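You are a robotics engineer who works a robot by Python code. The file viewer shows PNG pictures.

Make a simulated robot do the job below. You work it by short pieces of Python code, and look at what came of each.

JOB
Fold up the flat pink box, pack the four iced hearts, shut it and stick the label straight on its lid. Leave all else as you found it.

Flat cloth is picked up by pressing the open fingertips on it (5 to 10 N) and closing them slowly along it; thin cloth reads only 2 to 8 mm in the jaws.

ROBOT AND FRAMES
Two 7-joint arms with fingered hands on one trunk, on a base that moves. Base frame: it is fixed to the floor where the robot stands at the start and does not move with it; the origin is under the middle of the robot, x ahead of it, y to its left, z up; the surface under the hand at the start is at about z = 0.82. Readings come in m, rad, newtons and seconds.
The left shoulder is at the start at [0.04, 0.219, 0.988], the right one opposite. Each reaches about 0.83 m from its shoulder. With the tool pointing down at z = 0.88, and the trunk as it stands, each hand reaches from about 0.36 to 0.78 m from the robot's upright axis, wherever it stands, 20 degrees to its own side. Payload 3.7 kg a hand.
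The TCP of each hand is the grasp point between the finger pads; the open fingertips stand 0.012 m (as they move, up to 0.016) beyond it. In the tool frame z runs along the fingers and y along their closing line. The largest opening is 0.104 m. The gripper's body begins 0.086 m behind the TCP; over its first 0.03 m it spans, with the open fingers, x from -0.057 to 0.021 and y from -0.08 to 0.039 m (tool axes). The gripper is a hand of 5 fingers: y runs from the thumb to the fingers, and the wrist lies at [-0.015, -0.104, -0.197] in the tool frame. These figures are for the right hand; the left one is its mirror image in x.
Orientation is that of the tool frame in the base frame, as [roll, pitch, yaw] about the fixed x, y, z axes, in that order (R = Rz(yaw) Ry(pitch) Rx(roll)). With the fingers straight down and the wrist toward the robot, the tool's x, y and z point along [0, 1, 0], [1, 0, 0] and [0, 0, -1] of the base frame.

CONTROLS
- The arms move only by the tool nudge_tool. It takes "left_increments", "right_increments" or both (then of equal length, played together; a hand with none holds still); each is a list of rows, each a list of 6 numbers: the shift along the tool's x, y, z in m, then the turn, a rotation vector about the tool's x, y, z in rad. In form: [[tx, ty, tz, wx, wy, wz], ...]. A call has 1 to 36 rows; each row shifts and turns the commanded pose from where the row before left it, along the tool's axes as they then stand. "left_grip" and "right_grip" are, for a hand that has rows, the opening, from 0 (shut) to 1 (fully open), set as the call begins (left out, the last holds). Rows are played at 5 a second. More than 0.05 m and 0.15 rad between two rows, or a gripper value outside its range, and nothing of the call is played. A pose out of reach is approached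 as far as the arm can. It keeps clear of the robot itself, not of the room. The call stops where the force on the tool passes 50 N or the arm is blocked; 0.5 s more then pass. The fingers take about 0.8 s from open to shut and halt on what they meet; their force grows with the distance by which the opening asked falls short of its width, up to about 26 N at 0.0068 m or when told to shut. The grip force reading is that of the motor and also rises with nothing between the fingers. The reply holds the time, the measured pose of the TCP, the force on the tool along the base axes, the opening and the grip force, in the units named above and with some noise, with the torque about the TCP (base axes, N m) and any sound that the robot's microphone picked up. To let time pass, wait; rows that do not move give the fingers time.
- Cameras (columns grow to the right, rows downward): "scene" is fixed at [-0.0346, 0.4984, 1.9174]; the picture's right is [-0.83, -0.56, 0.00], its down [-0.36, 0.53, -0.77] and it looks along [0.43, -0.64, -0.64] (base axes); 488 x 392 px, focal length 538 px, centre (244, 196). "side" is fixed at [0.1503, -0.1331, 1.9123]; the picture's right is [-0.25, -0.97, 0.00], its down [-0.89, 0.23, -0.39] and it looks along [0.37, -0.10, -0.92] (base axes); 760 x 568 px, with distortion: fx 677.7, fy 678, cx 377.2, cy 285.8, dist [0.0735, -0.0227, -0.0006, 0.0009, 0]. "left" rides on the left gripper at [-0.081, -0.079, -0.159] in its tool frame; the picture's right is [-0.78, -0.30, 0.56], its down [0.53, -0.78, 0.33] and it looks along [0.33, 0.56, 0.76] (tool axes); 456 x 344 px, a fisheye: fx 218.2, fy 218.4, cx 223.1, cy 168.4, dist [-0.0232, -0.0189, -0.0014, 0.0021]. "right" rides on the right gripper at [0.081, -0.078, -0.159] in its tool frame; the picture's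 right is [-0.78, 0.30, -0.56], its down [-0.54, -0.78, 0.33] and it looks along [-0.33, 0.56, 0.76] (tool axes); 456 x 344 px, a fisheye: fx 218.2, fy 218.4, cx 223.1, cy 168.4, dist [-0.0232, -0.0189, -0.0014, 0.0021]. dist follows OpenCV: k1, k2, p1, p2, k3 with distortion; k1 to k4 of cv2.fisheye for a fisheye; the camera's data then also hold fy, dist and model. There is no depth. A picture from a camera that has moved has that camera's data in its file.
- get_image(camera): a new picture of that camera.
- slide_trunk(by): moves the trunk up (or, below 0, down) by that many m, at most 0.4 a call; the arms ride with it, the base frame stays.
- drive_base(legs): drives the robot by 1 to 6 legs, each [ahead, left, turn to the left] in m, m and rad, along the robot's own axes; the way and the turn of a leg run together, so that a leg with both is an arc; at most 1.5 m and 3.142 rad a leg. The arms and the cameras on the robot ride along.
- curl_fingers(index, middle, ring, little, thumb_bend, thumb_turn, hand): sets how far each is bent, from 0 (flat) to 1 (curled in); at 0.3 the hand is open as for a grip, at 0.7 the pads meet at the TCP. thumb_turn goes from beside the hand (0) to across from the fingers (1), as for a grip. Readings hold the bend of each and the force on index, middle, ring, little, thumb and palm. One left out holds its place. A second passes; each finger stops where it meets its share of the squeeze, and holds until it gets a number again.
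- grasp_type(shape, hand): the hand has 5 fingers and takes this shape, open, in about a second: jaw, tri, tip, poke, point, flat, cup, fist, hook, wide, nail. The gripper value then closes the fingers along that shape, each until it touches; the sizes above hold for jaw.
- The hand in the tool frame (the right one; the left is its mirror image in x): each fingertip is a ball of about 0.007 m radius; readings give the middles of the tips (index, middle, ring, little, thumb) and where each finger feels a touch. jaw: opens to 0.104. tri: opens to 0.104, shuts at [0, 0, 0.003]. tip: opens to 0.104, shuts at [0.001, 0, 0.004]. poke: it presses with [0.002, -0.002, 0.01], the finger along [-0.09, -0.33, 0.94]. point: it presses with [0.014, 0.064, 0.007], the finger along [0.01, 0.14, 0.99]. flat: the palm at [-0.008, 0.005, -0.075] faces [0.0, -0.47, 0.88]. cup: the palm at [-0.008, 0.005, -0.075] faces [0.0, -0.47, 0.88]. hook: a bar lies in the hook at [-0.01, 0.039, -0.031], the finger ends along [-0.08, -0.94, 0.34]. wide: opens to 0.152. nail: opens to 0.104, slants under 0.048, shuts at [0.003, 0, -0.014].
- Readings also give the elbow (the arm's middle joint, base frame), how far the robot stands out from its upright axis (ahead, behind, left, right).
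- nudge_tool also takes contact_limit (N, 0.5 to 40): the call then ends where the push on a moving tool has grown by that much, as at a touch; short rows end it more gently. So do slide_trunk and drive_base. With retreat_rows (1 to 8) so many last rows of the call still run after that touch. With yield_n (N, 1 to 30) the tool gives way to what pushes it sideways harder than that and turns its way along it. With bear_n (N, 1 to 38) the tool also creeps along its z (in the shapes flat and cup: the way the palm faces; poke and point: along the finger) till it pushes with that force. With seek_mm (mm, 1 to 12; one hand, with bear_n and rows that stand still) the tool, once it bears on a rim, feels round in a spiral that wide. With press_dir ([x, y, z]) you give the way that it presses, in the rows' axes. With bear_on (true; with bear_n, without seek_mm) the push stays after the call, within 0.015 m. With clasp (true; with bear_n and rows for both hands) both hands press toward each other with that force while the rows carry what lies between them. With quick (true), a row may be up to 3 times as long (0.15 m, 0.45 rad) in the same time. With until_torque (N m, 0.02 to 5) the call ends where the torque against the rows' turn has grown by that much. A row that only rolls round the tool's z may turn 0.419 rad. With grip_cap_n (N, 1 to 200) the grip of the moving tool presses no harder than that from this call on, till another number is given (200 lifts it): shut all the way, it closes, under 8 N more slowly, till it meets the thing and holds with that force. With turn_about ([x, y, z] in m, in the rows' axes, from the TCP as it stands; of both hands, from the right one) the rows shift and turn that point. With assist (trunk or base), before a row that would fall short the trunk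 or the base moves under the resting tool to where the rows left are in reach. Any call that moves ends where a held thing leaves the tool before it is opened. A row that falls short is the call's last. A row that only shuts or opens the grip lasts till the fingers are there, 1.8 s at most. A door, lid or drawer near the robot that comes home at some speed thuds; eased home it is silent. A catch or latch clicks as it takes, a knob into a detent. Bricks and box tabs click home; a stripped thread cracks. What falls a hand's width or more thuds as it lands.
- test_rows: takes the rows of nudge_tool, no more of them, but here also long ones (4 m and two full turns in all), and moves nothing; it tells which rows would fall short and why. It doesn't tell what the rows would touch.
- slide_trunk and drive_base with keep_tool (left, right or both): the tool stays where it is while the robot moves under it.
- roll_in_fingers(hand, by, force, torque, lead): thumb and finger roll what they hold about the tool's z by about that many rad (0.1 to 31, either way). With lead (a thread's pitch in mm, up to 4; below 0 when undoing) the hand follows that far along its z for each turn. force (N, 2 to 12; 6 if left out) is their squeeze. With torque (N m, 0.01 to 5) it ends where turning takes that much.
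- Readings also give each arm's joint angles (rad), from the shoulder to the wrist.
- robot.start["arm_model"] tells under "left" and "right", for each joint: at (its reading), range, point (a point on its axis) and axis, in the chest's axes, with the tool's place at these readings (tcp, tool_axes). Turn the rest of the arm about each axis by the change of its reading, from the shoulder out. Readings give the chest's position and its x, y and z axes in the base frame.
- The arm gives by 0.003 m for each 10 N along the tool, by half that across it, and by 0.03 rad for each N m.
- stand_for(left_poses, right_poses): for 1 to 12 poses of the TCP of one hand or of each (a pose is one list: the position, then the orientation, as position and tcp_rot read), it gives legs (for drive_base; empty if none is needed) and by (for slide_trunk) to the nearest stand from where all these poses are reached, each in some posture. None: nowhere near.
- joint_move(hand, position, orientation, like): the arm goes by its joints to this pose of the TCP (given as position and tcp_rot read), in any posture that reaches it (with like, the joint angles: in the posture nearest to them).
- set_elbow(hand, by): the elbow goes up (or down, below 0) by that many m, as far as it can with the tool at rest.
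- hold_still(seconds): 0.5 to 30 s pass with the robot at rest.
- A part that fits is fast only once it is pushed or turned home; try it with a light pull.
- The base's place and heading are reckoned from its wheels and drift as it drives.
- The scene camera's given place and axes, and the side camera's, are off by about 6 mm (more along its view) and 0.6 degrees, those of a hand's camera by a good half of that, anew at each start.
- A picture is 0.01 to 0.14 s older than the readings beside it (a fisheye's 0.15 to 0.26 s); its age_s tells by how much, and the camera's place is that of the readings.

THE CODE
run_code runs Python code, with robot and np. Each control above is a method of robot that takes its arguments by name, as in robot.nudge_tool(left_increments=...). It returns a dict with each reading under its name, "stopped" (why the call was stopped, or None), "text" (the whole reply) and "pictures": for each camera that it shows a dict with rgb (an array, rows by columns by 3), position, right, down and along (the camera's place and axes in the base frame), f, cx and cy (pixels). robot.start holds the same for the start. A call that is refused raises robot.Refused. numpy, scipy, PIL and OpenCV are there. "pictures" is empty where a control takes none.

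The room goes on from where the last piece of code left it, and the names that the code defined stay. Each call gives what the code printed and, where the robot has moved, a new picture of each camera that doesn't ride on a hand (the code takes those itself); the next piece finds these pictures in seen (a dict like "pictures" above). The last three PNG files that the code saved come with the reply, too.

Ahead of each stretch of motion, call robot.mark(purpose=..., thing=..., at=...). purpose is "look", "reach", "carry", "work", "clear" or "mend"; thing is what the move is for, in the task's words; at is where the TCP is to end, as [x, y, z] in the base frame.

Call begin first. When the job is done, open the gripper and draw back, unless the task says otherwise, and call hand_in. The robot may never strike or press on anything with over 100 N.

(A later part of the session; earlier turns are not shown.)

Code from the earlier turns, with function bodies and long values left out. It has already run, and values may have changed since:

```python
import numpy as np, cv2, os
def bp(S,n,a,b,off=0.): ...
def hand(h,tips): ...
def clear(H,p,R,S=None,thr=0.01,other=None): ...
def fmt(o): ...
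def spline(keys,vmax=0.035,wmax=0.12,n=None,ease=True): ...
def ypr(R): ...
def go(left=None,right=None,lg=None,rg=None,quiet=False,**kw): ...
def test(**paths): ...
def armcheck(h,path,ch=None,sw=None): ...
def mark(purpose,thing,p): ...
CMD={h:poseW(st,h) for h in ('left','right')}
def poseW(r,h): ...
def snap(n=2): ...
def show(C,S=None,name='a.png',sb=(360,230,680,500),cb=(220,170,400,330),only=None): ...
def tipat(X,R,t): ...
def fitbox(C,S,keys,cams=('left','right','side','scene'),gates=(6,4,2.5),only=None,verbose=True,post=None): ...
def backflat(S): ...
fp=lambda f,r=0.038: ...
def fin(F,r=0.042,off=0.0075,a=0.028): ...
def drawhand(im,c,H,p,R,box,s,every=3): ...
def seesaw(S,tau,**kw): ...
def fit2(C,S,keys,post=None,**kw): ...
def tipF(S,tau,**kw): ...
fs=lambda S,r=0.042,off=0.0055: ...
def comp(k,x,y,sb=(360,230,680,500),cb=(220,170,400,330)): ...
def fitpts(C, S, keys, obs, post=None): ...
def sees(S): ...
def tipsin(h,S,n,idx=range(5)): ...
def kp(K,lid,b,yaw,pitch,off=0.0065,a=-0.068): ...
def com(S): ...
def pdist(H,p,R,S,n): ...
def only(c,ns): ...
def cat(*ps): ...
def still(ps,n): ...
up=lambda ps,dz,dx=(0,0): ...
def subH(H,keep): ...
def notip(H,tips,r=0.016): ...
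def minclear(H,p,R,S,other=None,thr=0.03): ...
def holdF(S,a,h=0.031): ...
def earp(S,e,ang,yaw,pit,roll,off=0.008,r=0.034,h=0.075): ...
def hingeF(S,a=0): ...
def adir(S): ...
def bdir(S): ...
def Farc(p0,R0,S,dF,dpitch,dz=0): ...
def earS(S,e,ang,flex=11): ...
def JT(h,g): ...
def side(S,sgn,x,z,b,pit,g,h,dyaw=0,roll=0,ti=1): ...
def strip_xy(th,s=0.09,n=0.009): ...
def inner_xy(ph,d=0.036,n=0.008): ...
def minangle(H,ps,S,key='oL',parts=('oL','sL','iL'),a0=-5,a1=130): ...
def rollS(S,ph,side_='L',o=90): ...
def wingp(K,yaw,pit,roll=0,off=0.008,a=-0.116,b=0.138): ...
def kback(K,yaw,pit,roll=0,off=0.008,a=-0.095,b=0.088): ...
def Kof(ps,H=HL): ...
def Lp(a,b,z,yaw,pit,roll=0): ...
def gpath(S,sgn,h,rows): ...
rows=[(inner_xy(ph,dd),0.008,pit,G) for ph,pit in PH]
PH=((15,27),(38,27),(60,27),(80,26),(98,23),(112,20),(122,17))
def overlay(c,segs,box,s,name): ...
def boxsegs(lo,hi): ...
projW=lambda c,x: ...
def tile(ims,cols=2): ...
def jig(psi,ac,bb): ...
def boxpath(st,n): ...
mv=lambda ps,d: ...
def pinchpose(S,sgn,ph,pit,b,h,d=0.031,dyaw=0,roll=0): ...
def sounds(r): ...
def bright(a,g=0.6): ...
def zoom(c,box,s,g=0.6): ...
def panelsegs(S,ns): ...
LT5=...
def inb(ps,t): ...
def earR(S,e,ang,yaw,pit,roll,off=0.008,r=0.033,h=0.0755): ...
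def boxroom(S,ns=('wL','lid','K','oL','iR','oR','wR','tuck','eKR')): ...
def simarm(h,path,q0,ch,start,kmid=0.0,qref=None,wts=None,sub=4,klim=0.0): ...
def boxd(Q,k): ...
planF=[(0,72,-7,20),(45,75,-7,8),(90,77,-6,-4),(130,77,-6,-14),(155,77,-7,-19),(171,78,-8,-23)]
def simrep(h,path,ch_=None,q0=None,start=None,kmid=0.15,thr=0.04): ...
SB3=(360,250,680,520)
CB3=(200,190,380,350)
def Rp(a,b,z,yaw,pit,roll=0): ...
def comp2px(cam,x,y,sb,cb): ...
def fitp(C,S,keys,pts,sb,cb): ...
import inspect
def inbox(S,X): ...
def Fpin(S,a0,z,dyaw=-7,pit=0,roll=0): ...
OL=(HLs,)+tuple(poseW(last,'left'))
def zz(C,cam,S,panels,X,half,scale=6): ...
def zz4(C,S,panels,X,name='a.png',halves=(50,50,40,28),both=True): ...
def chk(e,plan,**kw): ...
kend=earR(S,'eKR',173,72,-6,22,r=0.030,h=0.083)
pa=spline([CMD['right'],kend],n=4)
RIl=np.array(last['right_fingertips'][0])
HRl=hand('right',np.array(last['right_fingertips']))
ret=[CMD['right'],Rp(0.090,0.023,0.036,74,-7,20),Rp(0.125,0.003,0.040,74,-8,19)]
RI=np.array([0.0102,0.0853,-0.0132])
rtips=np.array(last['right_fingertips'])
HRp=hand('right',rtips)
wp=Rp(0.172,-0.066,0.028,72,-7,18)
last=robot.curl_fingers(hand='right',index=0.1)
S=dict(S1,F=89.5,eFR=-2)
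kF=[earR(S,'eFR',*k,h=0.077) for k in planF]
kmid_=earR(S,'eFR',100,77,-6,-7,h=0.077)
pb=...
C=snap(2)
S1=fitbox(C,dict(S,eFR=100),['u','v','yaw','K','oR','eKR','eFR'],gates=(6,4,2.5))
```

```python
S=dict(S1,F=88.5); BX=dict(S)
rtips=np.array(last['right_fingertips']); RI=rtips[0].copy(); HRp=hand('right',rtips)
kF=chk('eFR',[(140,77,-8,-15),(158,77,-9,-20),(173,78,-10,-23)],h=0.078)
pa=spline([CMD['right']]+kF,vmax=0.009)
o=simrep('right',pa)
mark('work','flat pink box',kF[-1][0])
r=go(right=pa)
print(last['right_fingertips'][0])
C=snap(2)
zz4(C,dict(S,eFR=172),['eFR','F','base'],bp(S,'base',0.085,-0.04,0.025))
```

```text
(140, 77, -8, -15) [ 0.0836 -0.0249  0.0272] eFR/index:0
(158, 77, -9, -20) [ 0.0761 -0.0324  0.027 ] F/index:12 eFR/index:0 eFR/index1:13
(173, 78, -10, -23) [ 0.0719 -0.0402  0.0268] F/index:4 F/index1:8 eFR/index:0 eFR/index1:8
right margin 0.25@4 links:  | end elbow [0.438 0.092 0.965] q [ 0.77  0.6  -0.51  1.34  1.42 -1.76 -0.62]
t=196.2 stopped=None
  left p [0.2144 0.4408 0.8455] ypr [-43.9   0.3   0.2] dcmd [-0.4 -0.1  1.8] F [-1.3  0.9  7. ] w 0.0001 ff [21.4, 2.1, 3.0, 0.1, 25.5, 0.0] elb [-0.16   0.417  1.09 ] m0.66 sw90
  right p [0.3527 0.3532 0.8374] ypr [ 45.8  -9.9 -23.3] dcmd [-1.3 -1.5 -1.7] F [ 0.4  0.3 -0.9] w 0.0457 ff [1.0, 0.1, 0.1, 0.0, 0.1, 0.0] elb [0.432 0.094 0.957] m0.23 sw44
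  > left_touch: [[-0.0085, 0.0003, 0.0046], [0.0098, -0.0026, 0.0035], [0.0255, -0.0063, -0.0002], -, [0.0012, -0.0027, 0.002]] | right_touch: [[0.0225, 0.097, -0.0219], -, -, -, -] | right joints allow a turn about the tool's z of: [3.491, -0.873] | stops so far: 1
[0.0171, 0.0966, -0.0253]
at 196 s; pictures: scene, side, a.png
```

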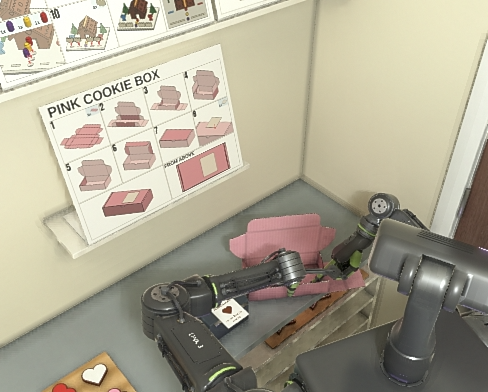

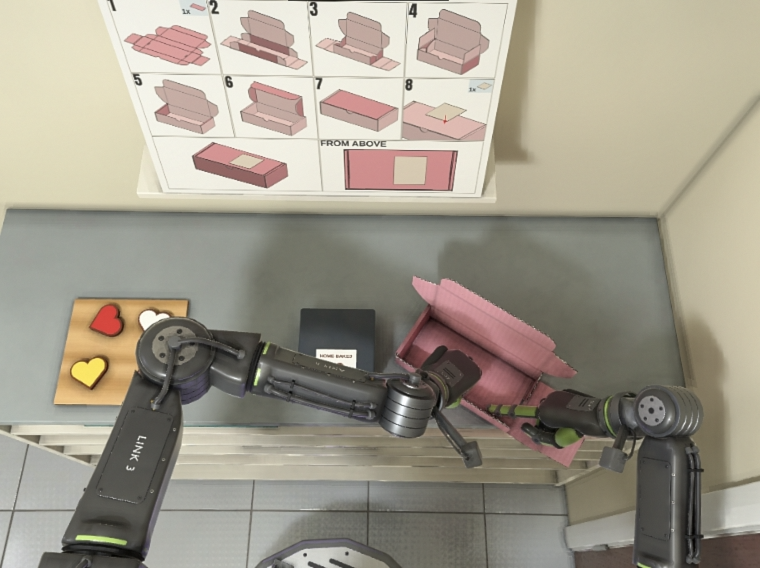

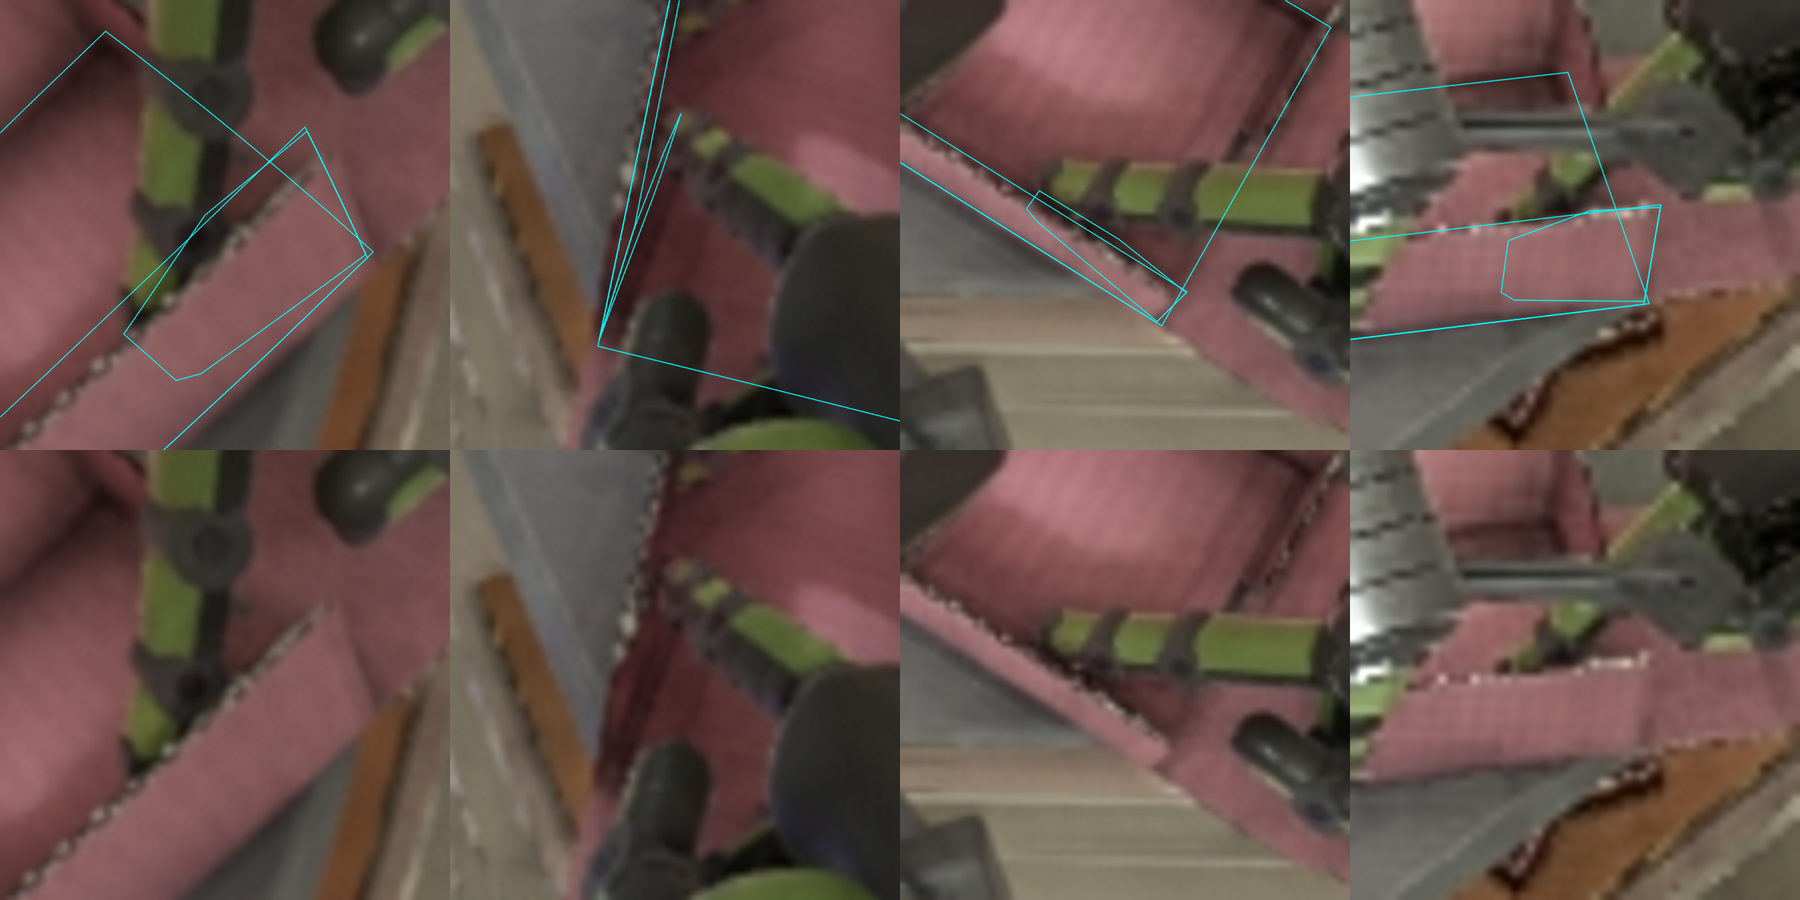

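```python
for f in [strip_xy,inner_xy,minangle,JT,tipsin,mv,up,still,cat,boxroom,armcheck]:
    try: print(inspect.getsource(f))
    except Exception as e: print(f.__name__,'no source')
print(rows); print(PH)
for th in (0,20,45,70,90): print(th,np.round(strip_xy(th,0.09),4))
for ph in (0,45,90,122,152,180): print(ph,np.round(inner_xy(ph,0.031),4))
print(JT('right',1).round(4),JT('right',.29).round(4),JT('right',0).round(4)); print(LT5)
```

```text
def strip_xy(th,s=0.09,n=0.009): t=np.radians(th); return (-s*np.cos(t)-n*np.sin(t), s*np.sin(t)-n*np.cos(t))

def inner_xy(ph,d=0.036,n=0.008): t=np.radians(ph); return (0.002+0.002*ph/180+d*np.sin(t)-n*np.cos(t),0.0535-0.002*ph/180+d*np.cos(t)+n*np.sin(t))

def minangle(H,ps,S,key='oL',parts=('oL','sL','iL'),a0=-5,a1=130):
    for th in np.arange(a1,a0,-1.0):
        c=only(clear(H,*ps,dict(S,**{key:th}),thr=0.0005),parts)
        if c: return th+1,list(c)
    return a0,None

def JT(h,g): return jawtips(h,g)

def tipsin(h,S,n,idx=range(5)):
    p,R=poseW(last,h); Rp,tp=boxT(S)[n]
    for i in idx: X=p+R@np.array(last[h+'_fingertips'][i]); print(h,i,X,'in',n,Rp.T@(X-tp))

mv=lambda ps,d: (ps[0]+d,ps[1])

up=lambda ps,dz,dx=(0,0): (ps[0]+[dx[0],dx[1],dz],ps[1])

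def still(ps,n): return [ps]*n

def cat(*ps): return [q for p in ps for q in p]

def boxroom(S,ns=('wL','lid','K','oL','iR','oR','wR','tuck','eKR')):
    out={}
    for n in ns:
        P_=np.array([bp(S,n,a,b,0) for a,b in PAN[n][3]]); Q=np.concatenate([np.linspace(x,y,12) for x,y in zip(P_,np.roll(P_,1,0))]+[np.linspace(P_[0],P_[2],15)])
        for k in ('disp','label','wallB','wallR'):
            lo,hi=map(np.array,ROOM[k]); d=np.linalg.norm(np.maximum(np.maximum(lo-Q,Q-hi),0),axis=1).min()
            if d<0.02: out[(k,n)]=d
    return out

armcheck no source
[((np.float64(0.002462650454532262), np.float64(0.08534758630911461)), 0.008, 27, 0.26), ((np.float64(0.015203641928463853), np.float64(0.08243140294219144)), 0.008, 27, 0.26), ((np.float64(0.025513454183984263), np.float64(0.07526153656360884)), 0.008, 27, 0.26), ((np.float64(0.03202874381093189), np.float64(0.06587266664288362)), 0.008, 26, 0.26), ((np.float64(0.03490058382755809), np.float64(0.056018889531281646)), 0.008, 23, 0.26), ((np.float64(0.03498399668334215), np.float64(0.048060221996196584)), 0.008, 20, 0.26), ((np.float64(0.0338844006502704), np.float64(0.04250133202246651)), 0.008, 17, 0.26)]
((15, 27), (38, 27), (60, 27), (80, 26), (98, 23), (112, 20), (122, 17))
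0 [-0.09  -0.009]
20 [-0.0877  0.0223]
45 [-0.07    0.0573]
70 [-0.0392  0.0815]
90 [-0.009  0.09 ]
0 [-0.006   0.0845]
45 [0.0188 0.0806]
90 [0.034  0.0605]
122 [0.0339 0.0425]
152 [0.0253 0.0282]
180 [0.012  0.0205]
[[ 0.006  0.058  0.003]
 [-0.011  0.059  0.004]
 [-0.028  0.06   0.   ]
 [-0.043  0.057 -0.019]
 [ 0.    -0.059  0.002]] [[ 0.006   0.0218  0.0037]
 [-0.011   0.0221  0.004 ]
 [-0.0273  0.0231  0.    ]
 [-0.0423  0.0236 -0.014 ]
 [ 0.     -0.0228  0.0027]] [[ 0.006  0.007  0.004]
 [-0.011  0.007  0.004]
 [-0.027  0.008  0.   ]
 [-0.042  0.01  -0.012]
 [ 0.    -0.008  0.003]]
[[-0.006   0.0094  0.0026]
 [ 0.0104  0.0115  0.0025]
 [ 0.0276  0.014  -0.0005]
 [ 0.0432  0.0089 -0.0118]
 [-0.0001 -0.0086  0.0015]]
at 196 s; pictures: none, as the robot has not moved
```

```python
S=dict(S,F=88,eFR=92,eKR=91,oR=0); H1R=hand('right',JT('right',1)); H3R=hand('right',JT('right',0.29))
def sd(S,x,z,b,pit,g,dy,roll=0,ti=1): return side(S,1,x,z,b,pit,g,'right',dyaw=dy,roll=roll,ti=ti)
def seqR(S,dy0):
    dyl=lambda t:dy0+(-10-dy0)*t
    A=[sd(S,-0.130,0.025,-0.028,34,1,dy0),sd(S,-0.125,-0.020,-0.026,39,1,dy0),sd(S,-0.098,-0.026,-0.022,39,1,dy0)]
    Bq=[sd(S,*strip_xy(th),b,pit,1,dyl(t)) for th,b,pit,t in((0,-0.02,39,0.1),(20,-0.016,39,0.25),(45,-0.012,36,0.5),(68,-0.010,32,0.75),(86,-0.008,28,0.9))]
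    Cq=[sd(S,*inner_xy(ph,0.031),-0.008,pit,0.29,-10+ph/40) for ph,pit in PH]
    Dq=[pinchpose(S,1,152,10,-0.008,'right',dyaw=-7)[0], sd(S,0.0038,0.045,0.035,5,0,-7,15,3)]
    return A,Bq,Cq,Dq
for (u,v,y,dy0) in((S['u'],S['v'],S['yaw'],-38),(0.225,0.487,-40,-30),(0.218,0.49,-45,-25),(0.218,0.49,-50,-22)):
    St=dict(S,u=u,v=v,yaw=y); A,Bq,Cq,Dq=seqR(St,dy0)
    path=spline([CMD['right'],mv(CMD['right'],0.07*adir(S)+[0,0,0.03])]+A+Bq+Cq+Dq,vmax=0.02)
    print((u,v,y),len(path),boxroom(St)); o=simrep('right',path)
    print('  max elbow u',max(x[1][0] for x in o).round(3),'max wrist u',max(x[3][0] for x in o).round(3))
    print('  ',[fmt(only(clear(H1R,*q,None,0.02),('counter','wallR','frame'))) for q in A+Bq[:2]])
```

```text
(0.2406, 0.4855, -32.2) 39 {}
right margin 0.17@4 links: frame:-22@8 wallR:-4@8 | end elbow [0.457 0.043 0.961] q [ 0.64  0.74 -0.63  1.74  1.23 -1.11 -0.76]
  max elbow u 0.478 max wrist u 0.542
   ['wallR/wrist:19', '', '', '', 'wallR/wrist:19']
(0.225, 0.487, -40) 39 {}
right margin 0.17@3 links: wallR:7@5 frame:-9@6 | end elbow [0.465 0.036 0.97 ] q [ 0.66  0.79 -0.75  1.88  1.05 -1.03 -0.43]
  max elbow u 0.481 max wrist u 0.53
   ['', '', '', '', '']
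(0.218, 0.49, -45) 39 {('disp', 'oL'): np.float64(0.019130681963118762)}
right margin 0.17@3 links: wallR:8@4 frame:-7@5 | end elbow [0.465 0.038 0.971] q [ 0.67  0.79 -0.81  1.95  0.92 -1.04 -0.23]
  max elbow u 0.482 max wrist u 0.53
   ['', '', '', '', '']
(0.218, 0.49, -50) 40 {}
right margin 0.17@4 links: wallR:8@4 frame:-6@5 | end elbow [0.464 0.037 0.968] q [ 0.66  0.78 -0.83  2.01  0.8  -1.07 -0.07]
  max elbow u 0.492 max wrist u 0.53
   ['', '', '', '', '']
at 196 s; pictures: none, as the robot has not moved
```

```python
St=dict(S,u=0.222,v=0.488,yaw=-43); A,Bq,Cq,Dq=seqR(St,-28)
BX=dict(S)
out1=[CMD['right'],Rp(0.090,-0.022,0.032,74,-8,-15),Rp(0.125,-0.018,0.040,64,-4,-6),Rp(0.150,-0.030,0.052,52,2,0)]
p1=spline(out1,vmax=0.02)
for i,q in enumerate(p1): print(i,inbox(S,q[0]+q[1]@RI).round(3),fmt(clear(HRp,q[0],q[1],dict(S,eFR=92 if i>1 else 170),0.012,OL)),(q[0]+q[1]@[-0.015,-0.104,-0.197]).round(3))
path=p1+spline([p1[-1]]+A,vmax=0.025)+spline([A[-1]]+Bq,vmax=0.016)+Cq+Dq
o=simrep('right',path)
for i,(q,x) in enumerate(zip(path,o)): print(i,q[0].round(3),ypr(q[1]).round(0),'elb',x[1].round(3),'wr',x[3].round(3),'m%.2f'%x[2])
```

```text
0 [ 0.078 -0.034  0.029] F/index:11 eFR/index:7 [0.473 0.366 1.034]
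1 [ 0.09  -0.022  0.032]  [0.476 0.344 1.041]
2 [ 0.106 -0.016  0.035] eFR/index:-4 [0.478 0.315 1.045]
3 [ 0.123 -0.017  0.039]  [0.475 0.279 1.047]
4 [ 0.133 -0.021  0.044]  [0.464 0.247 1.046]
5 [ 0.144 -0.027  0.049]  [0.452 0.215 1.044]
6 [ 0.15  -0.03   0.052]  [0.445 0.2   1.043]
right margin -1.02@10 links: wallR:23@9 | end elbow [0.314 0.059 0.861] q [ 3.5   2.93 -3.25  1.92  0.67 -1.55 -0.8 ]
0 [0.362 0.355 0.84 ] [ 45.  -9. -20.] elb [0.442 0.083 0.963] wr [0.473 0.366 1.034] m0.28
1 [0.375 0.356 0.843] [ 42.  -8. -15.] elb [0.452 0.062 0.964] wr [0.477 0.344 1.042] m0.36
2 [0.387 0.348 0.844] [ 38.  -6. -10.] elb [0.463 0.032 0.966] wr [0.478 0.314 1.046] m0.47
3 [0.394 0.333 0.845] [33. -4. -7.] elb [ 0.477 -0.005  0.974] wr [0.475 0.279 1.047] m0.61
4 [0.395 0.32  0.847] [28. -2. -4.] elb [ 0.488 -0.04   0.99 ] wr [0.464 0.247 1.047] m0.64
5 [0.394 0.306 0.849] [23.  1. -1.] elb [ 0.498 -0.074  1.015] wr [0.452 0.215 1.044] m0.51
6 [0.394 0.299 0.849] [20.  2. -0.] elb [ 0.505 -0.088  1.037] wr [0.446 0.199 1.043] m0.45
7 [0.392 0.291 0.849] [20.  6.  0.] elb [ 0.51  -0.107  1.066] wr [0.448 0.178 1.034] m0.42
8 [0.39  0.278 0.846] [19. 14.  0.] elb [ 0.515 -0.125  1.116] wr [0.453 0.143 1.013] m0.38
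9 [0.387 0.268 0.841] [19. 21.  0.] elb [ 0.515 -0.129  1.141] wr [0.456 0.115 0.989] m0.37
10 [0.385 0.26  0.834] [19. 26.  0.] elb [ 0.509 -0.144  1.128] wr [0.458 0.094 0.964] m-1.02
11 [0.383 0.256 0.825] [19. 31.  0.] elb [ 0.476 -0.188  1.057] wr [0.459 0.081 0.94 ] m-0.43
12 [0.381 0.255 0.815] [19. 34. -0.] elb [ 0.379 -0.208  0.937] wr [0.46  0.073 0.919] m-0.29
13 [0.38  0.257 0.792] [19. 37. -0.] elb [ 0.331 -0.193  0.896] wr [0.46  0.07  0.885] m-0.24
14 [0.379 0.261 0.769] [19. 39. -0.] elb [ 0.303 -0.175  0.874] wr [0.46  0.072 0.856] m-0.22
15 [0.37  0.273 0.762] [19. 39. -0.] elb [ 0.292 -0.162  0.864] wr [0.451 0.084 0.849] m-0.24
16 [0.361 0.284 0.761] [19. 39. -0.] elb [ 0.288 -0.155  0.86 ] wr [0.442 0.095 0.848] m-0.27
17 [0.359 0.287 0.767] [20. 39. -0.] elb [ 0.293 -0.153  0.861] wr [0.443 0.099 0.855] m-0.28
18 [0.358 0.292 0.782] [21. 39. -0.] elb [ 0.306 -0.151  0.864] wr [0.447 0.106 0.869] m-0.29
19 [0.361 0.294 0.797] [22. 39. -0.] elb [ 0.319 -0.151  0.869] wr [0.453 0.11  0.885] m-0.29
20 [0.361 0.297 0.812] [24. 39.  0.] elb [ 0.333 -0.149  0.874] wr [0.458 0.115 0.9  ] m-0.30
21 [0.36  0.301 0.827] [25. 38.  0.] elb [ 0.35  -0.145  0.88 ] wr [0.461 0.124 0.918] m-0.32
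22 [0.357 0.308 0.841] [27. 37.  0.] elb [ 0.367 -0.138  0.888] wr [0.463 0.135 0.937] m-0.35
23 [0.353 0.315 0.854] [29. 35. -0.] elb [ 0.382 -0.127  0.893] wr [0.463 0.148 0.955] m-0.38
24 [0.347 0.323 0.866] [31. 33.  0.] elb [ 0.393 -0.111  0.895] wr [0.461 0.164 0.973] m-0.41
25 [0.34  0.333 0.875] [33. 31. -0.] elb [ 0.398 -0.092  0.895] wr [0.457 0.18  0.989] m-0.45
26 [0.332 0.344 0.883] [35. 29. -0.] elb [ 0.399 -0.069  0.891] wr [0.45  0.198 1.004] m-0.49
27 [0.327 0.349 0.886] [35. 28. -0.] elb [ 0.395 -0.054  0.887] wr [0.446 0.207 1.011] m-0.50
28 [0.296 0.388 0.899] [37. 27. -0.] elb [0.377 0.004 0.878] wr [0.419 0.252 1.028] m-0.59
29 [0.287 0.397 0.897] [38. 27. -0.] elb [0.357 0.019 0.869] wr [0.411 0.262 1.025] m-0.57
30 [0.28  0.404 0.889] [39. 27. -0.] elb [0.346 0.027 0.865] wr [0.405 0.27  1.018] m-0.58
31 [0.275 0.408 0.88 ] [39. 26. -0.] elb [0.338 0.033 0.863] wr [0.4   0.278 1.012] m-0.58
32 [0.274 0.41  0.872] [39. 23. -0.] elb [0.333 0.041 0.863] wr [0.395 0.286 1.012] m-0.59
33 [0.274 0.41  0.865] [40. 20. -0.] elb [0.329 0.049 0.863] wr [0.391 0.292 1.014] m-0.60
34 [0.275 0.409 0.86 ] [40. 17. -0.] elb [0.326 0.056 0.864] wr [0.388 0.298 1.019] m-0.60
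35 [0.278 0.407 0.85 ] [40. 10. -0.] elb [0.321 0.071 0.868] wr [0.377 0.312 1.026] m-0.63
36 [0.297 0.413 0.842] [40.  5. 15.] elb [0.314 0.059 0.861] wr [0.349 0.299 1.027] m-0.68
at 196 s; pictures: none, as the robot has not moved
```

```python
BX=dict(S)
RI=np.array([0.0105,0.0885,-0.0165]); rt=np.array(last['right_fingertips']); rt[0]=RI; HRp=hand('right',rt)
def Rx(x,z,b,yaw,pit,roll=0): return Rp(0.1055-x,b,z,yaw,pit,roll)
out1=[CMD['right'],Rp(0.090,-0.022,0.030,75,-8,-15),Rp(0.125,-0.017,0.034,69,-5,-4),Rp(0.175,-0.035,0.030,60,-1,6),Rp(0.213,-0.056,0.010,55,3,8),Rp(0.216,-0.054,-0.018,54,5,8),Rp(0.192,-0.032,-0.027,54,6,8)]
lift=[Rx(*strip_xy(th,s,n),b,y,pit,ro) for th,s,n,b,y,pit,ro in((5,0.084,0.018,-0.028,55,7,8),(25,0.084,0.012,-0.026,58,9,7),(50,0.082,0.009,-0.025,64,10,5),(72,0.078,0.008,-0.025,70,11,3),(90,0.075,0.006,-0.025,74,12,2))]
p1=spline(out1,vmax=0.022); p2=spline([out1[-1]]+lift,vmax=0.014)
Cq=[sd(S,*inner_xy(ph,0.031),-0.008,pit,0.29,-14+ph/20) for ph,pit in PH]
Dq=[pinchpose(S,1,152,10,-0.008,'right',dyaw=-7)[0], sd(S,0.0038,0.045,0.035,5,0,-7,15,3)]
p3=spline([p2[-1]]+Cq+Dq,vmax=0.02)
path=p1+p2+p3
o=simrep('right',path)
for i,(q,x) in enumerate(zip(path,o)):
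    s_=''
    if i<len(p1)+len(p2): s_=str(inbox(S,q[0]+q[1]@RI).round(3))+' '+fmt(clear(HRp,q[0],q[1],S,0.012,OL))
    print(i,ypr(q[1]).round(0),'elb',x[1].round(3),'wr',x[3].round(3),'m%.2f'%x[2],s_)
```

```text
right margin 0.28@0 links: wallR:23@7 frame:24@20 | end elbow [0.456 0.043 0.96 ] q [ 0.64  0.73 -0.62  1.74  1.23 -1.12 -0.76]
0 [ 45.  -9. -20.] elb [0.441 0.085 0.964] wr [0.473 0.368 1.035] m0.28 [ 0.08  -0.032  0.026] eFR/index:-6 eFR/index1:-2
1 [ 42.  -8. -14.] elb [0.451 0.064 0.964] wr [0.475 0.345 1.044] m0.37 [ 0.093 -0.02   0.03 ] eFR/index:-8 eFR/index1:11
2 [39. -6. -8.] elb [0.465 0.03  0.967] wr [0.476 0.312 1.048] m0.48 [ 0.111 -0.016  0.033] eFR/index:1
3 [36. -5. -3.] elb [ 0.479 -0.008  0.978] wr [0.473 0.277 1.049] m0.63 [ 0.13  -0.018  0.034] 
4 [32. -3.  2.] elb [ 0.492 -0.049  0.999] wr [0.467 0.24  1.046] m0.63 [ 0.151 -0.024  0.033] 
5 [28. -1.  6.] elb [ 0.503 -0.087  1.031] wr [0.464 0.204 1.038] m0.52 [ 0.171 -0.033  0.03 ] 
6 [26.  1.  7.] elb [ 0.511 -0.114  1.075] wr [0.467 0.173 1.027] m0.46 [ 0.191 -0.044  0.026] 
7 [24.  2.  8.] elb [ 0.515 -0.125  1.117] wr [0.47  0.145 1.012] m0.44 [ 0.209 -0.055  0.016] iR/index:11
8 [22.  4.  8.] elb [ 0.515 -0.125  1.117] wr [0.472 0.136 0.991] m0.46 [ 0.214 -0.055  0.   ] iR/index:2
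9 [22.  5.  8.] elb [ 0.514 -0.124  1.104] wr [0.474 0.133 0.967] m0.50 [ 0.216 -0.054 -0.019] 
10 [22.  6.  8.] elb [ 0.512 -0.116  1.08 ] wr [0.471 0.147 0.957] m0.54 [ 0.203 -0.042 -0.026] iR/index:7
11 [22.  6.  8.] elb [ 0.51  -0.108  1.064] wr [0.467 0.162 0.955] m0.56 [ 0.192 -0.032 -0.027] iR/index:-1 iR/index1:-1
12 [22.  6.  8.] elb [ 0.51  -0.107  1.067] wr [0.47  0.163 0.96 ] m0.56 [ 0.192 -0.03  -0.02 ] iR/index:-7 iR/index1:-4
13 [23.  7.  8.] elb [ 0.512 -0.108  1.072] wr [0.474 0.165 0.971] m0.56 [ 0.19  -0.028 -0.007] iR/index:-8 iR/index1:5
14 [24.  8.  8.] elb [ 0.512 -0.109  1.077] wr [0.479 0.166 0.982] m0.56 [ 0.189 -0.027  0.007] iR/index:-0
15 [25.  9.  7.] elb [ 0.513 -0.11   1.078] wr [0.485 0.169 0.993] m0.56 [ 0.187 -0.026  0.021] 
16 [27.  9.  7.] elb [ 0.512 -0.109  1.074] wr [0.49  0.175 1.004] m0.57 [ 0.183 -0.025  0.034] 
17 [29. 10.  6.] elb [ 0.509 -0.106  1.062] wr [0.493 0.183 1.014] m0.59 [ 0.176 -0.025  0.046] 
18 [31. 10.  5.] elb [ 0.506 -0.099  1.045] wr [0.494 0.194 1.023] m0.60 [ 0.166 -0.025  0.056] 
19 [34. 10.  4.] elb [ 0.5   -0.088  1.025] wr [0.496 0.205 1.029] m0.63 [ 0.156 -0.025  0.064] 
20 [37. 11.  3.] elb [ 0.494 -0.073  1.007] wr [0.496 0.219 1.033] m0.66 [ 0.143 -0.025  0.07 ] 
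21 [39. 11.  3.] elb [ 0.489 -0.059  0.993] wr [0.494 0.232 1.034] m0.69 [ 0.131 -0.025  0.073] 
22 [41. 12.  2.] elb [ 0.483 -0.045  0.982] wr [0.49  0.244 1.034] m0.72 [ 0.118 -0.025  0.074] 
23 [42. 12.  2.] elb [ 0.48  -0.038  0.977] wr [0.488 0.25  1.033] m0.73 [ 0.111 -0.025  0.075] 
24 [42. 15.  2.] elb [ 0.476 -0.036  0.971] wr [0.49  0.25  1.034] m0.74 
25 [42. 20.  1.] elb [ 0.468 -0.029  0.96 ] wr [0.49  0.254 1.034] m0.75 
26 [43. 24.  0.] elb [ 0.459 -0.019  0.948] wr [0.486 0.261 1.032] m0.76 
27 [44. 26.  0.] elb [ 0.45  -0.007  0.939] wr [0.478 0.271 1.029] m0.78 
28 [45. 27. -0.] elb [0.444 0.007 0.934] wr [0.467 0.284 1.027] m0.79 
29 [47. 27. -0.] elb [0.436 0.019 0.929] wr [0.456 0.298 1.019] m0.82 
30 [48. 24. -0.] elb [0.433 0.032 0.929] wr [0.447 0.313 1.012] m0.83 
31 [50. 17. -0.] elb [0.437 0.045 0.938] wr [0.438 0.327 1.018] m0.78 
32 [51. 11. -0.] elb [0.44  0.059 0.947] wr [0.427 0.342 1.025] m0.72 
33 [51.  7.  4.] elb [0.444 0.059 0.952] wr [0.416 0.34  1.029] m0.74 
34 [51.  5. 10.] elb [0.45  0.052 0.956] wr [0.406 0.332 1.03 ] m0.81 
35 [51.  5. 15.] elb [0.456 0.043 0.96 ] wr [0.401 0.323 1.027] m0.78
at 196 s; pictures: none, as the robot has not moved
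```

```python
out1=[CMD['right'],Rp(0.088,-0.022,0.028,75,-8,-15),Rp(0.125,-0.016,0.033,70,-5,-4),Rp(0.175,-0.035,0.030,62,-1,6),Rp(0.216,-0.058,0.012,58,2,8),Rp(0.218,-0.056,-0.018,57,4,8)]
p1=spline(out1,vmax=0.022)
o=simrep('right',p1); test(right=p1)
mark('reach','flat pink box',p1[-1][0])
r=go(right=p1)
print(last['right_fingertips'][0],last['right_bend'])
C=snap(2)
S1=fitbox(C,dict(S,eFR=92),['u','v','yaw','K','oR','eKR','eFR'],gates=(6,4,2.5))
show(C,S1,'a.png',SB3,CB3)
```

```text
right margin 0.28@0 links: wallR:23@8 | end elbow [ 0.514 -0.123  1.104] q [ 0.13  1.47 -0.67  1.99  1.38 -0.4  -0.41]
test: every row is in reach
right fingertips at the last pose, as now bent (base frame): [[0.221, -0.453, 0.81], [0.121, -0.495, 0.839], [0.121, -0.509, 0.846], [0.122, -0.52, 0.852], [0.163, -0.469, 0.816]]
t=199.4 stopped=None
  left p [0.2146 0.4409 0.8453] ypr [-44.    0.3   0.1] dcmd [-0.2 -0.   1.6] F [-0.3  0.5  8.3] w 0.0001 ff [22.4, 1.9, 2.9, 0.0, 26.3, 0.0] elb [-0.16   0.417  1.09 ] m0.66 sw90
  right p [0.4428 0.2474 0.7813] ypr [24.7  3.9  8.1] dcmd [-1.3 -1.2 -0.3] F [ 0.8 -0.1 -0.1] w 0.0461 ff [0.0, 0.1, 0.0, 0.1, 0.0, 0.0] elb [ 0.439 -0.148  0.95 ] m0.52 sw63
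  > left_touch: [[-0.008, 0.0014, 0.0043], [0.0096, -0.0029, 0.0047], [0.0262, -0.0061, -0.0003], -, [0.0005, -0.0032, 0.0017]] | right joints allow a turn about the tool's z of: [2.094, -3.142] | stops so far: 1
[0.0196, 0.0972, -0.0255] [0.0, 1.0, 1.0, 1.0, 1.0, 0.93]
{'u': 0.2386, 'v': 0.483, 'yaw': -32.7, 'F': 88.0, 'K': 90.6, 'lid': 0.0, 'eKL': 90.0, 'eKR': 90.0, 'eFL': 90.0, 'oL': 90.0, 'sL': 90.0, 'iL': 90.0, 'eFR': 94.8, 'z': 0.8206, 'tilt': 0.0, 'bank': 0.0, 'wR': 0.0, 'oR': -0.2, 'wL': 0.0} med 0.35 {'left': (443, 750), 'right': (220, 307), 'side': (374, 3123), 'scene': (325, 1479)}
at 199 s; pictures: scene, side, a.png
```

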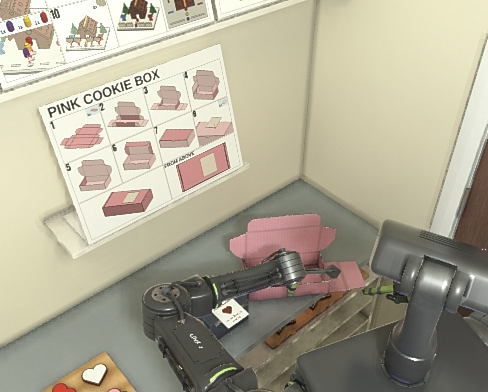

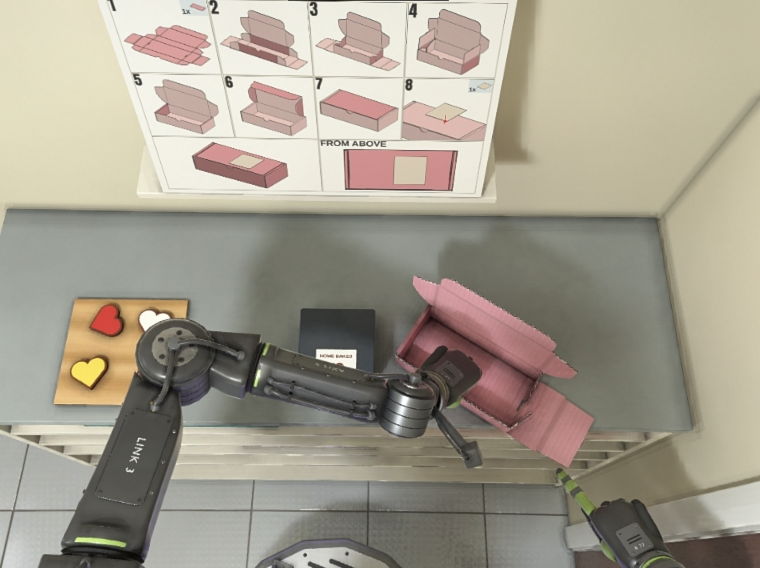

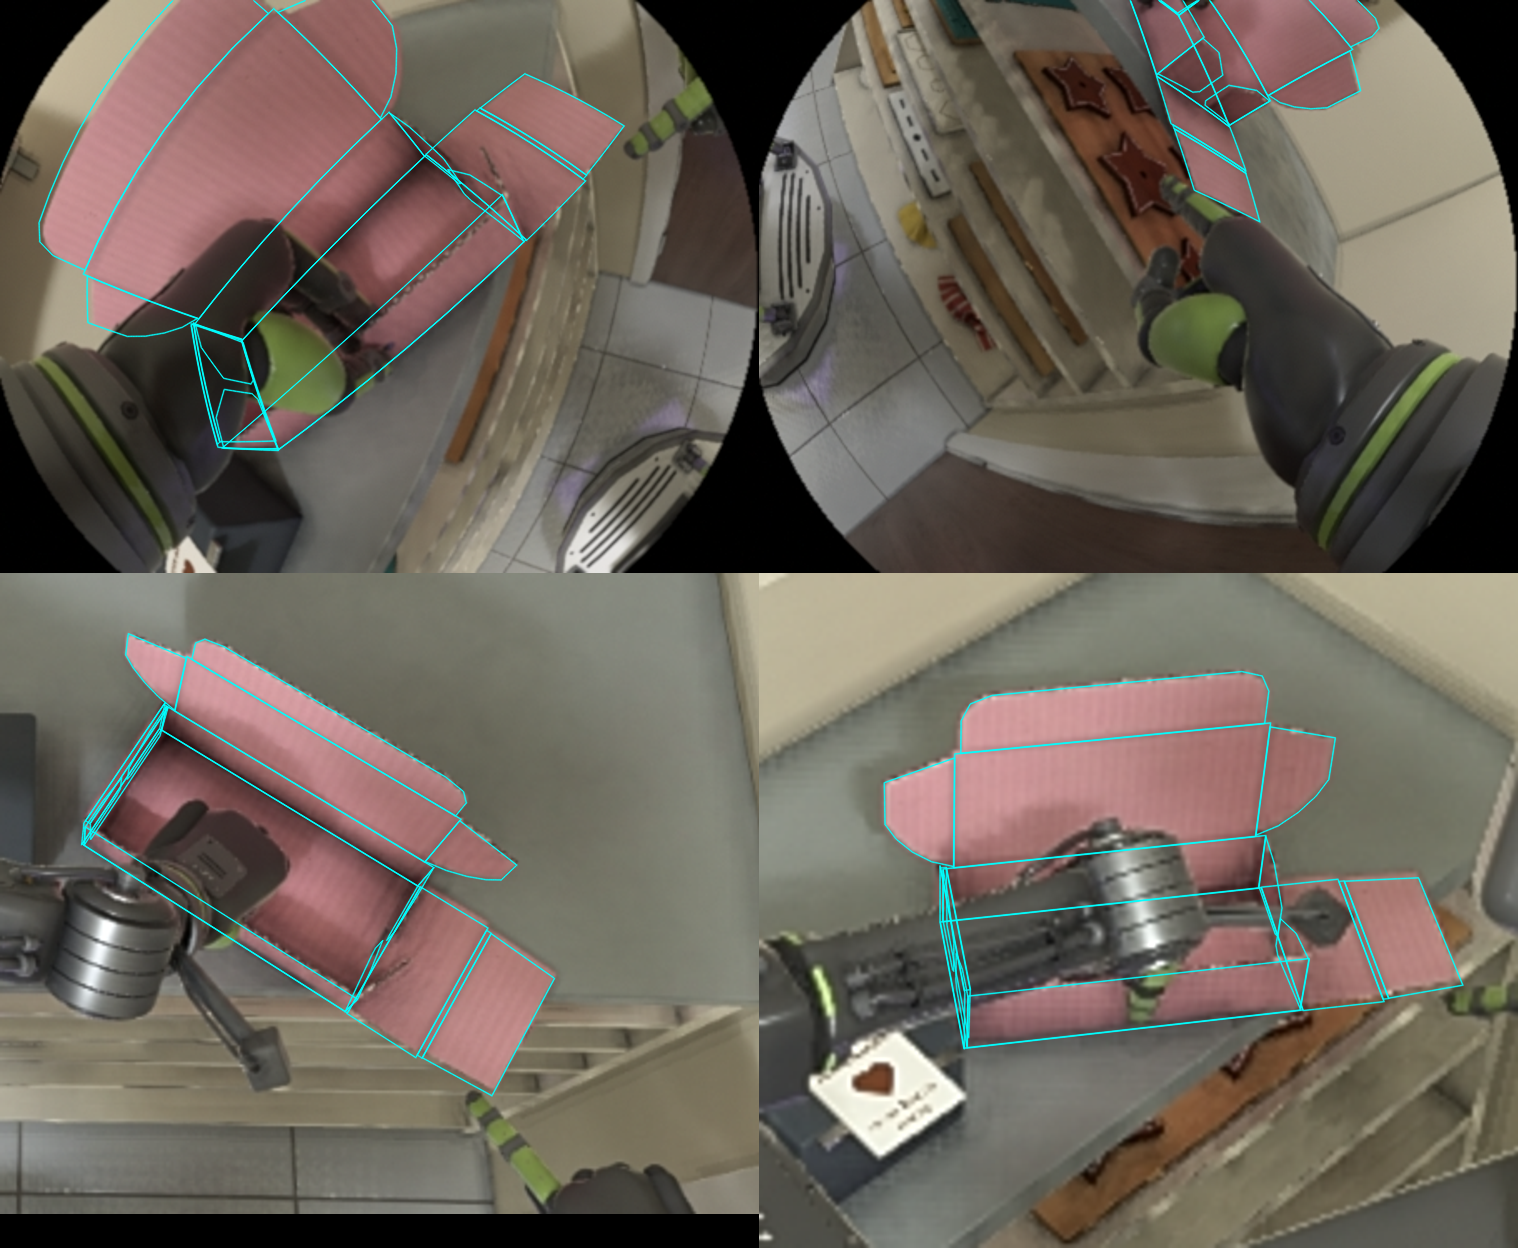

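```python
S=dict(S,u=0.240,v=0.4848,yaw=-32.3,K=91)
S1=fitbox(C,dict(S,eFR=70),['u','v','yaw','K','eKR','eFR','F'],gates=(4,2.5))
zz4(C,dict(S1,eFR=68),['eFR','F','base','eKR'],bp(S,'base',0.105,-0.02,0.025),halves=(45,45,36,26))
```

```text
{'u': 0.2396, 'v': 0.4847, 'yaw': -32.5, 'F': 81.8, 'K': 91.3, 'lid': 0.0, 'eKL': 90.0, 'eKR': 87.9, 'eFL': 90.0, 'oL': 90.0, 'sL': 90.0, 'iL': 90.0, 'eFR': 73.2, 'z': 0.8206, 'tilt': 0.0, 'bank': 0.0, 'wR': 0.0, 'oR': 0.0, 'wL': 0.0} med 0.36 {'left': (379, 750), 'right': (221, 307), 'side': (511, 3123), 'scene': (337, 1479)}
at 199 s; pictures: a.png
```

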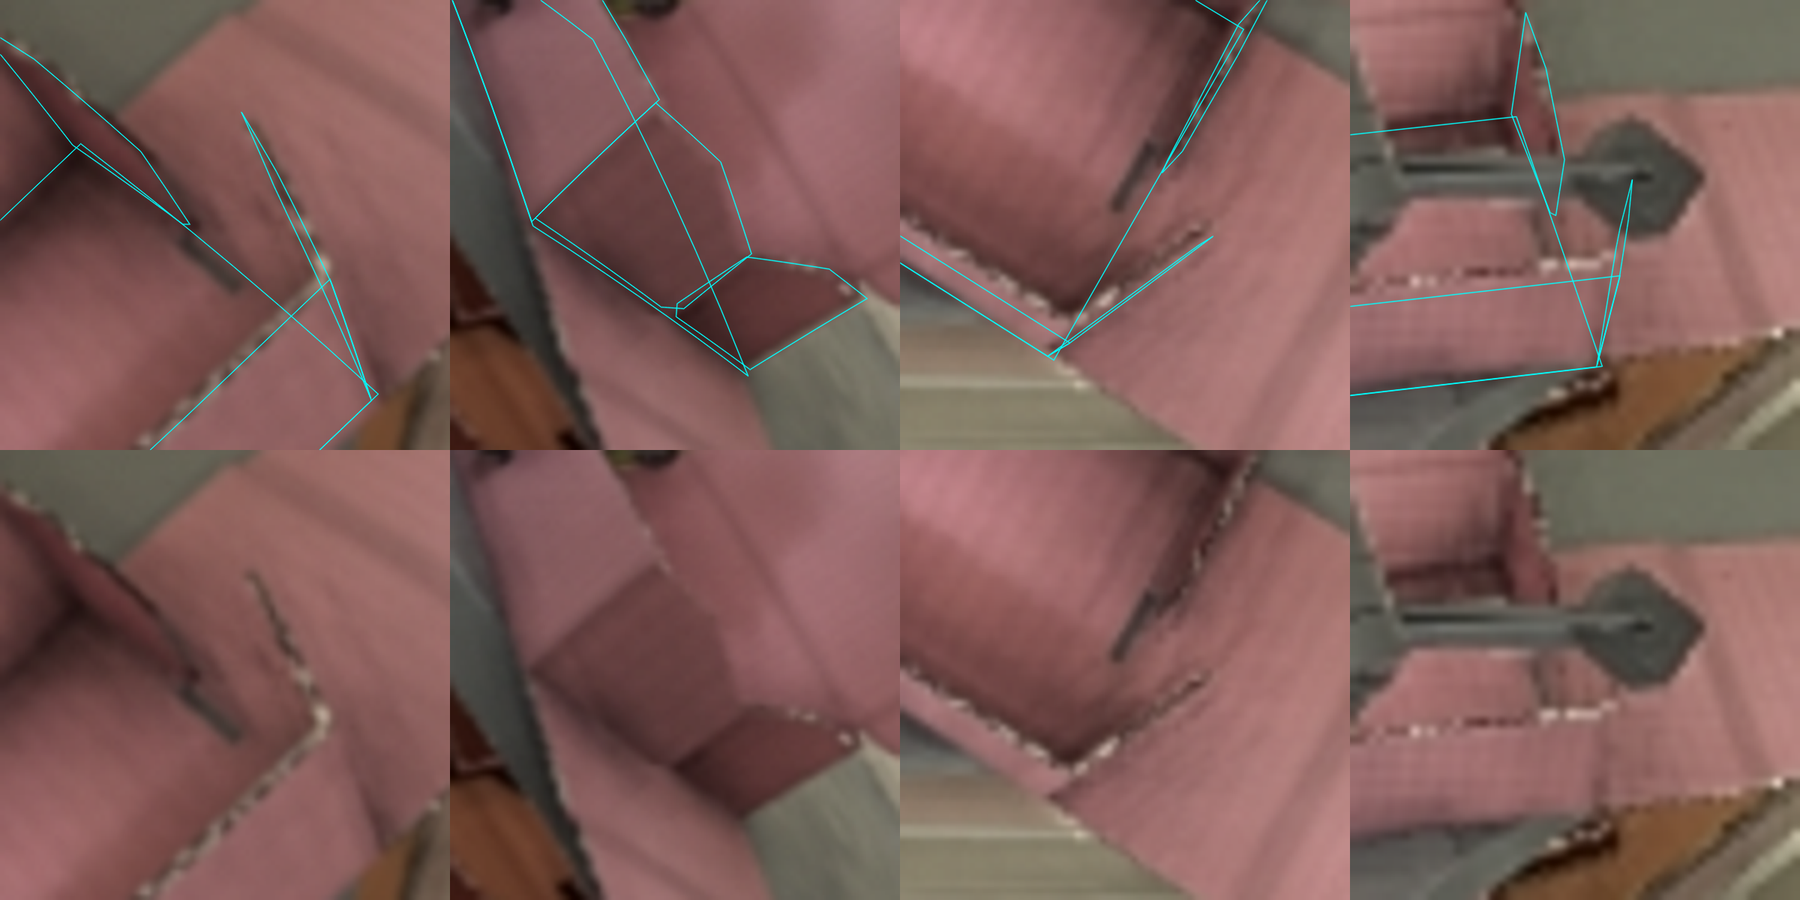

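```python
S=dict(S1,F=86.5,eFR=67,eKR=89); BX=dict(S)
rt=np.array(last['right_fingertips']); RI=rt[0].copy(); HRp=hand('right',rt)
print(inbox(S,CMD['right'][0]+CMD['right'][1]@RI).round(4))
kF=chk('eFR',[(67,70,-8,0),(100,74,-9,-7),(135,77,-11,-15),(158,77,-13,-20),(174,78,-14,-23)],h=0.072,r=0.031)
keys=[CMD['right'],Rp(0.197,-0.066,0.006,58,2,8),Rp(0.178,-0.056,0.023,61,-2,6),Rp(0.145,-0.036,0.023,66,-6,3)]+[k+(0.010,) for k in kF]
pa=spline(keys,vmax=0.02)
for i,q in enumerate(pa): print(i,inbox(S,q[0]+q[1]@RI).round(3),fmt(clear(HRp,q[0],q[1],dict(S,eFR=174),0.012,OL)))
o=simrep('right',pa); test(right=pa)
```

```text
[ 0.2063 -0.058  -0.0098]
(67, 70, -8, 0) [ 0.1232 -0.0274  0.022 ] eFR/index:0
(100, 74, -9, -7) [ 0.1062 -0.0209  0.0224] eFR/index:0
(135, 77, -11, -15) [ 0.0874 -0.0252  0.0221] eFR/index:0
(158, 77, -13, -20) [ 0.078  -0.0338  0.0216] F/index:11 base/index:14 eFR/index:0
(174, 78, -14, -23) [ 0.0737 -0.0416  0.0211] F/index:3 F/index1:12 base/index:13 eFR/index:0 eFR/index1:11
0 [ 0.202 -0.062 -0.003] iR/index:8
1 [ 0.195 -0.066  0.01 ] 
2 [ 0.183 -0.059  0.021] 
3 [ 0.168 -0.05   0.024] 
4 [ 0.152 -0.04   0.023] 
5 [ 0.14  -0.034  0.023] 
6 [ 0.132 -0.031  0.023] 
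7 [ 0.125 -0.028  0.022] 
8 [ 0.117 -0.025  0.022] 
9 [ 0.109 -0.021  0.022] 
10 [ 0.101 -0.021  0.022] 
11 [ 0.091 -0.024  0.022] 
12 [ 0.083 -0.029  0.022] 
13 [ 0.076 -0.036  0.021] F/index:9 eFR/index:6
14 [ 0.074 -0.042  0.021] F/index:3 F/index1:12 eFR/index:0 eFR/index1:11
right margin 0.21@14 links: wallR:32@3 | end elbow [0.435 0.099 0.971] q [ 0.8   0.58 -0.54  1.29  1.38 -1.79 -0.65]
test: every row is in reach
right fingertips at the last pose, as now bent (base frame): [[0.329, -0.372, 0.841], [0.275, -0.462, 0.882], [0.282, -0.476, 0.881], [0.288, -0.486, 0.88], [0.289, -0.415, 0.859]]
at 199 s; pictures: scene, side
```

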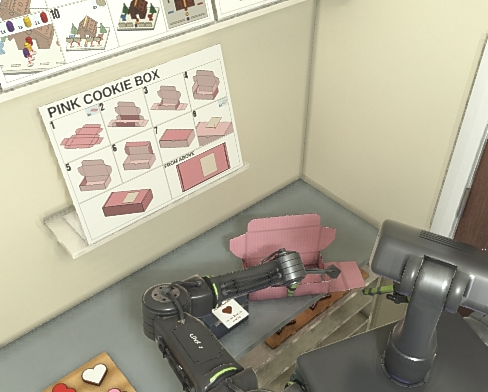

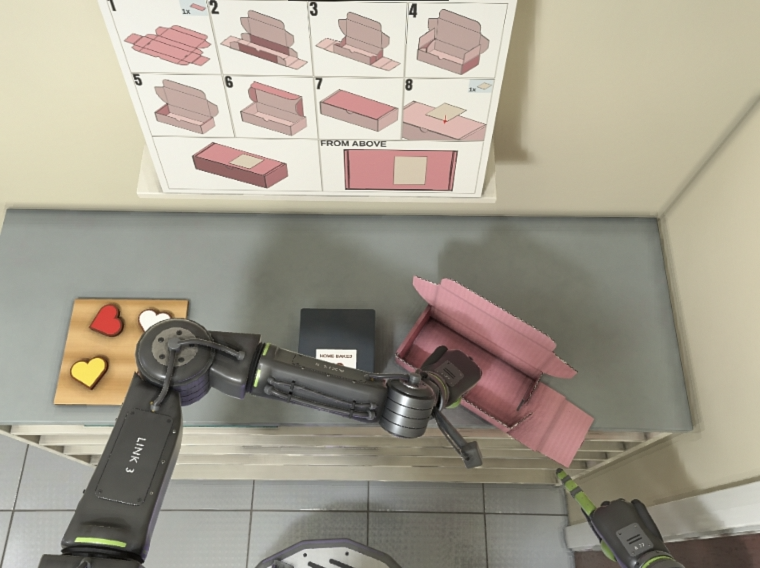

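```python
mark('mend','flat pink box',pa[-1][0])
r=go(right=pa)
print(last['right_fingertips'][0]); p,R=poseW(last,'right'); print(inbox(S,p+R@np.array(last['right_fingertips'][0])).round(4))
C=snap(2)
zz4(C,dict(S,eFR=172),['eFR','F'],bp(S,'base',0.085,-0.04,0.025),halves=(45,45,36,26))
```

```text
t=203.6 stopped=None
  left p [0.2147 0.4408 0.8452] ypr [-44.    0.3   0.1] dcmd [-0.1 -0.1  1.5] F [-1.4  0.6  8.5] w 0.0001 ff [22.8, 2.2, 1.7, 0.1, 26.0, 0.0] elb [-0.16   0.417  1.09 ] m0.66 sw90
  right p [0.3613 0.3515 0.8315] ypr [ 45.2 -13.7 -22.9] dcmd [-2.1 -0.6 -1.5] F [ 0.   0.7 -0.4] w 0.0485 ff [0.2, 0.0, 0.0, 0.0, 0.1, 0.0] elb [0.435 0.097 0.965] m0.21 sw45
  > left_touch: [[-0.0066, 0.0015, 0.0046], [0.01, -0.0026, 0.0036], [0.0278, -0.006, -0.0004], -, [0.0008, -0.0033, 0.0016]] | right_touch: [[0.0259, 0.0998, -0.0271], -, -, -, -] | right joints allow a turn about the tool's z of: [3.491, -0.873] | stops so far: 1
[0.0205, 0.1004, -0.0295]
[ 0.0685 -0.0412  0.0233]
at 204 s; pictures: scene, side, a.png
```

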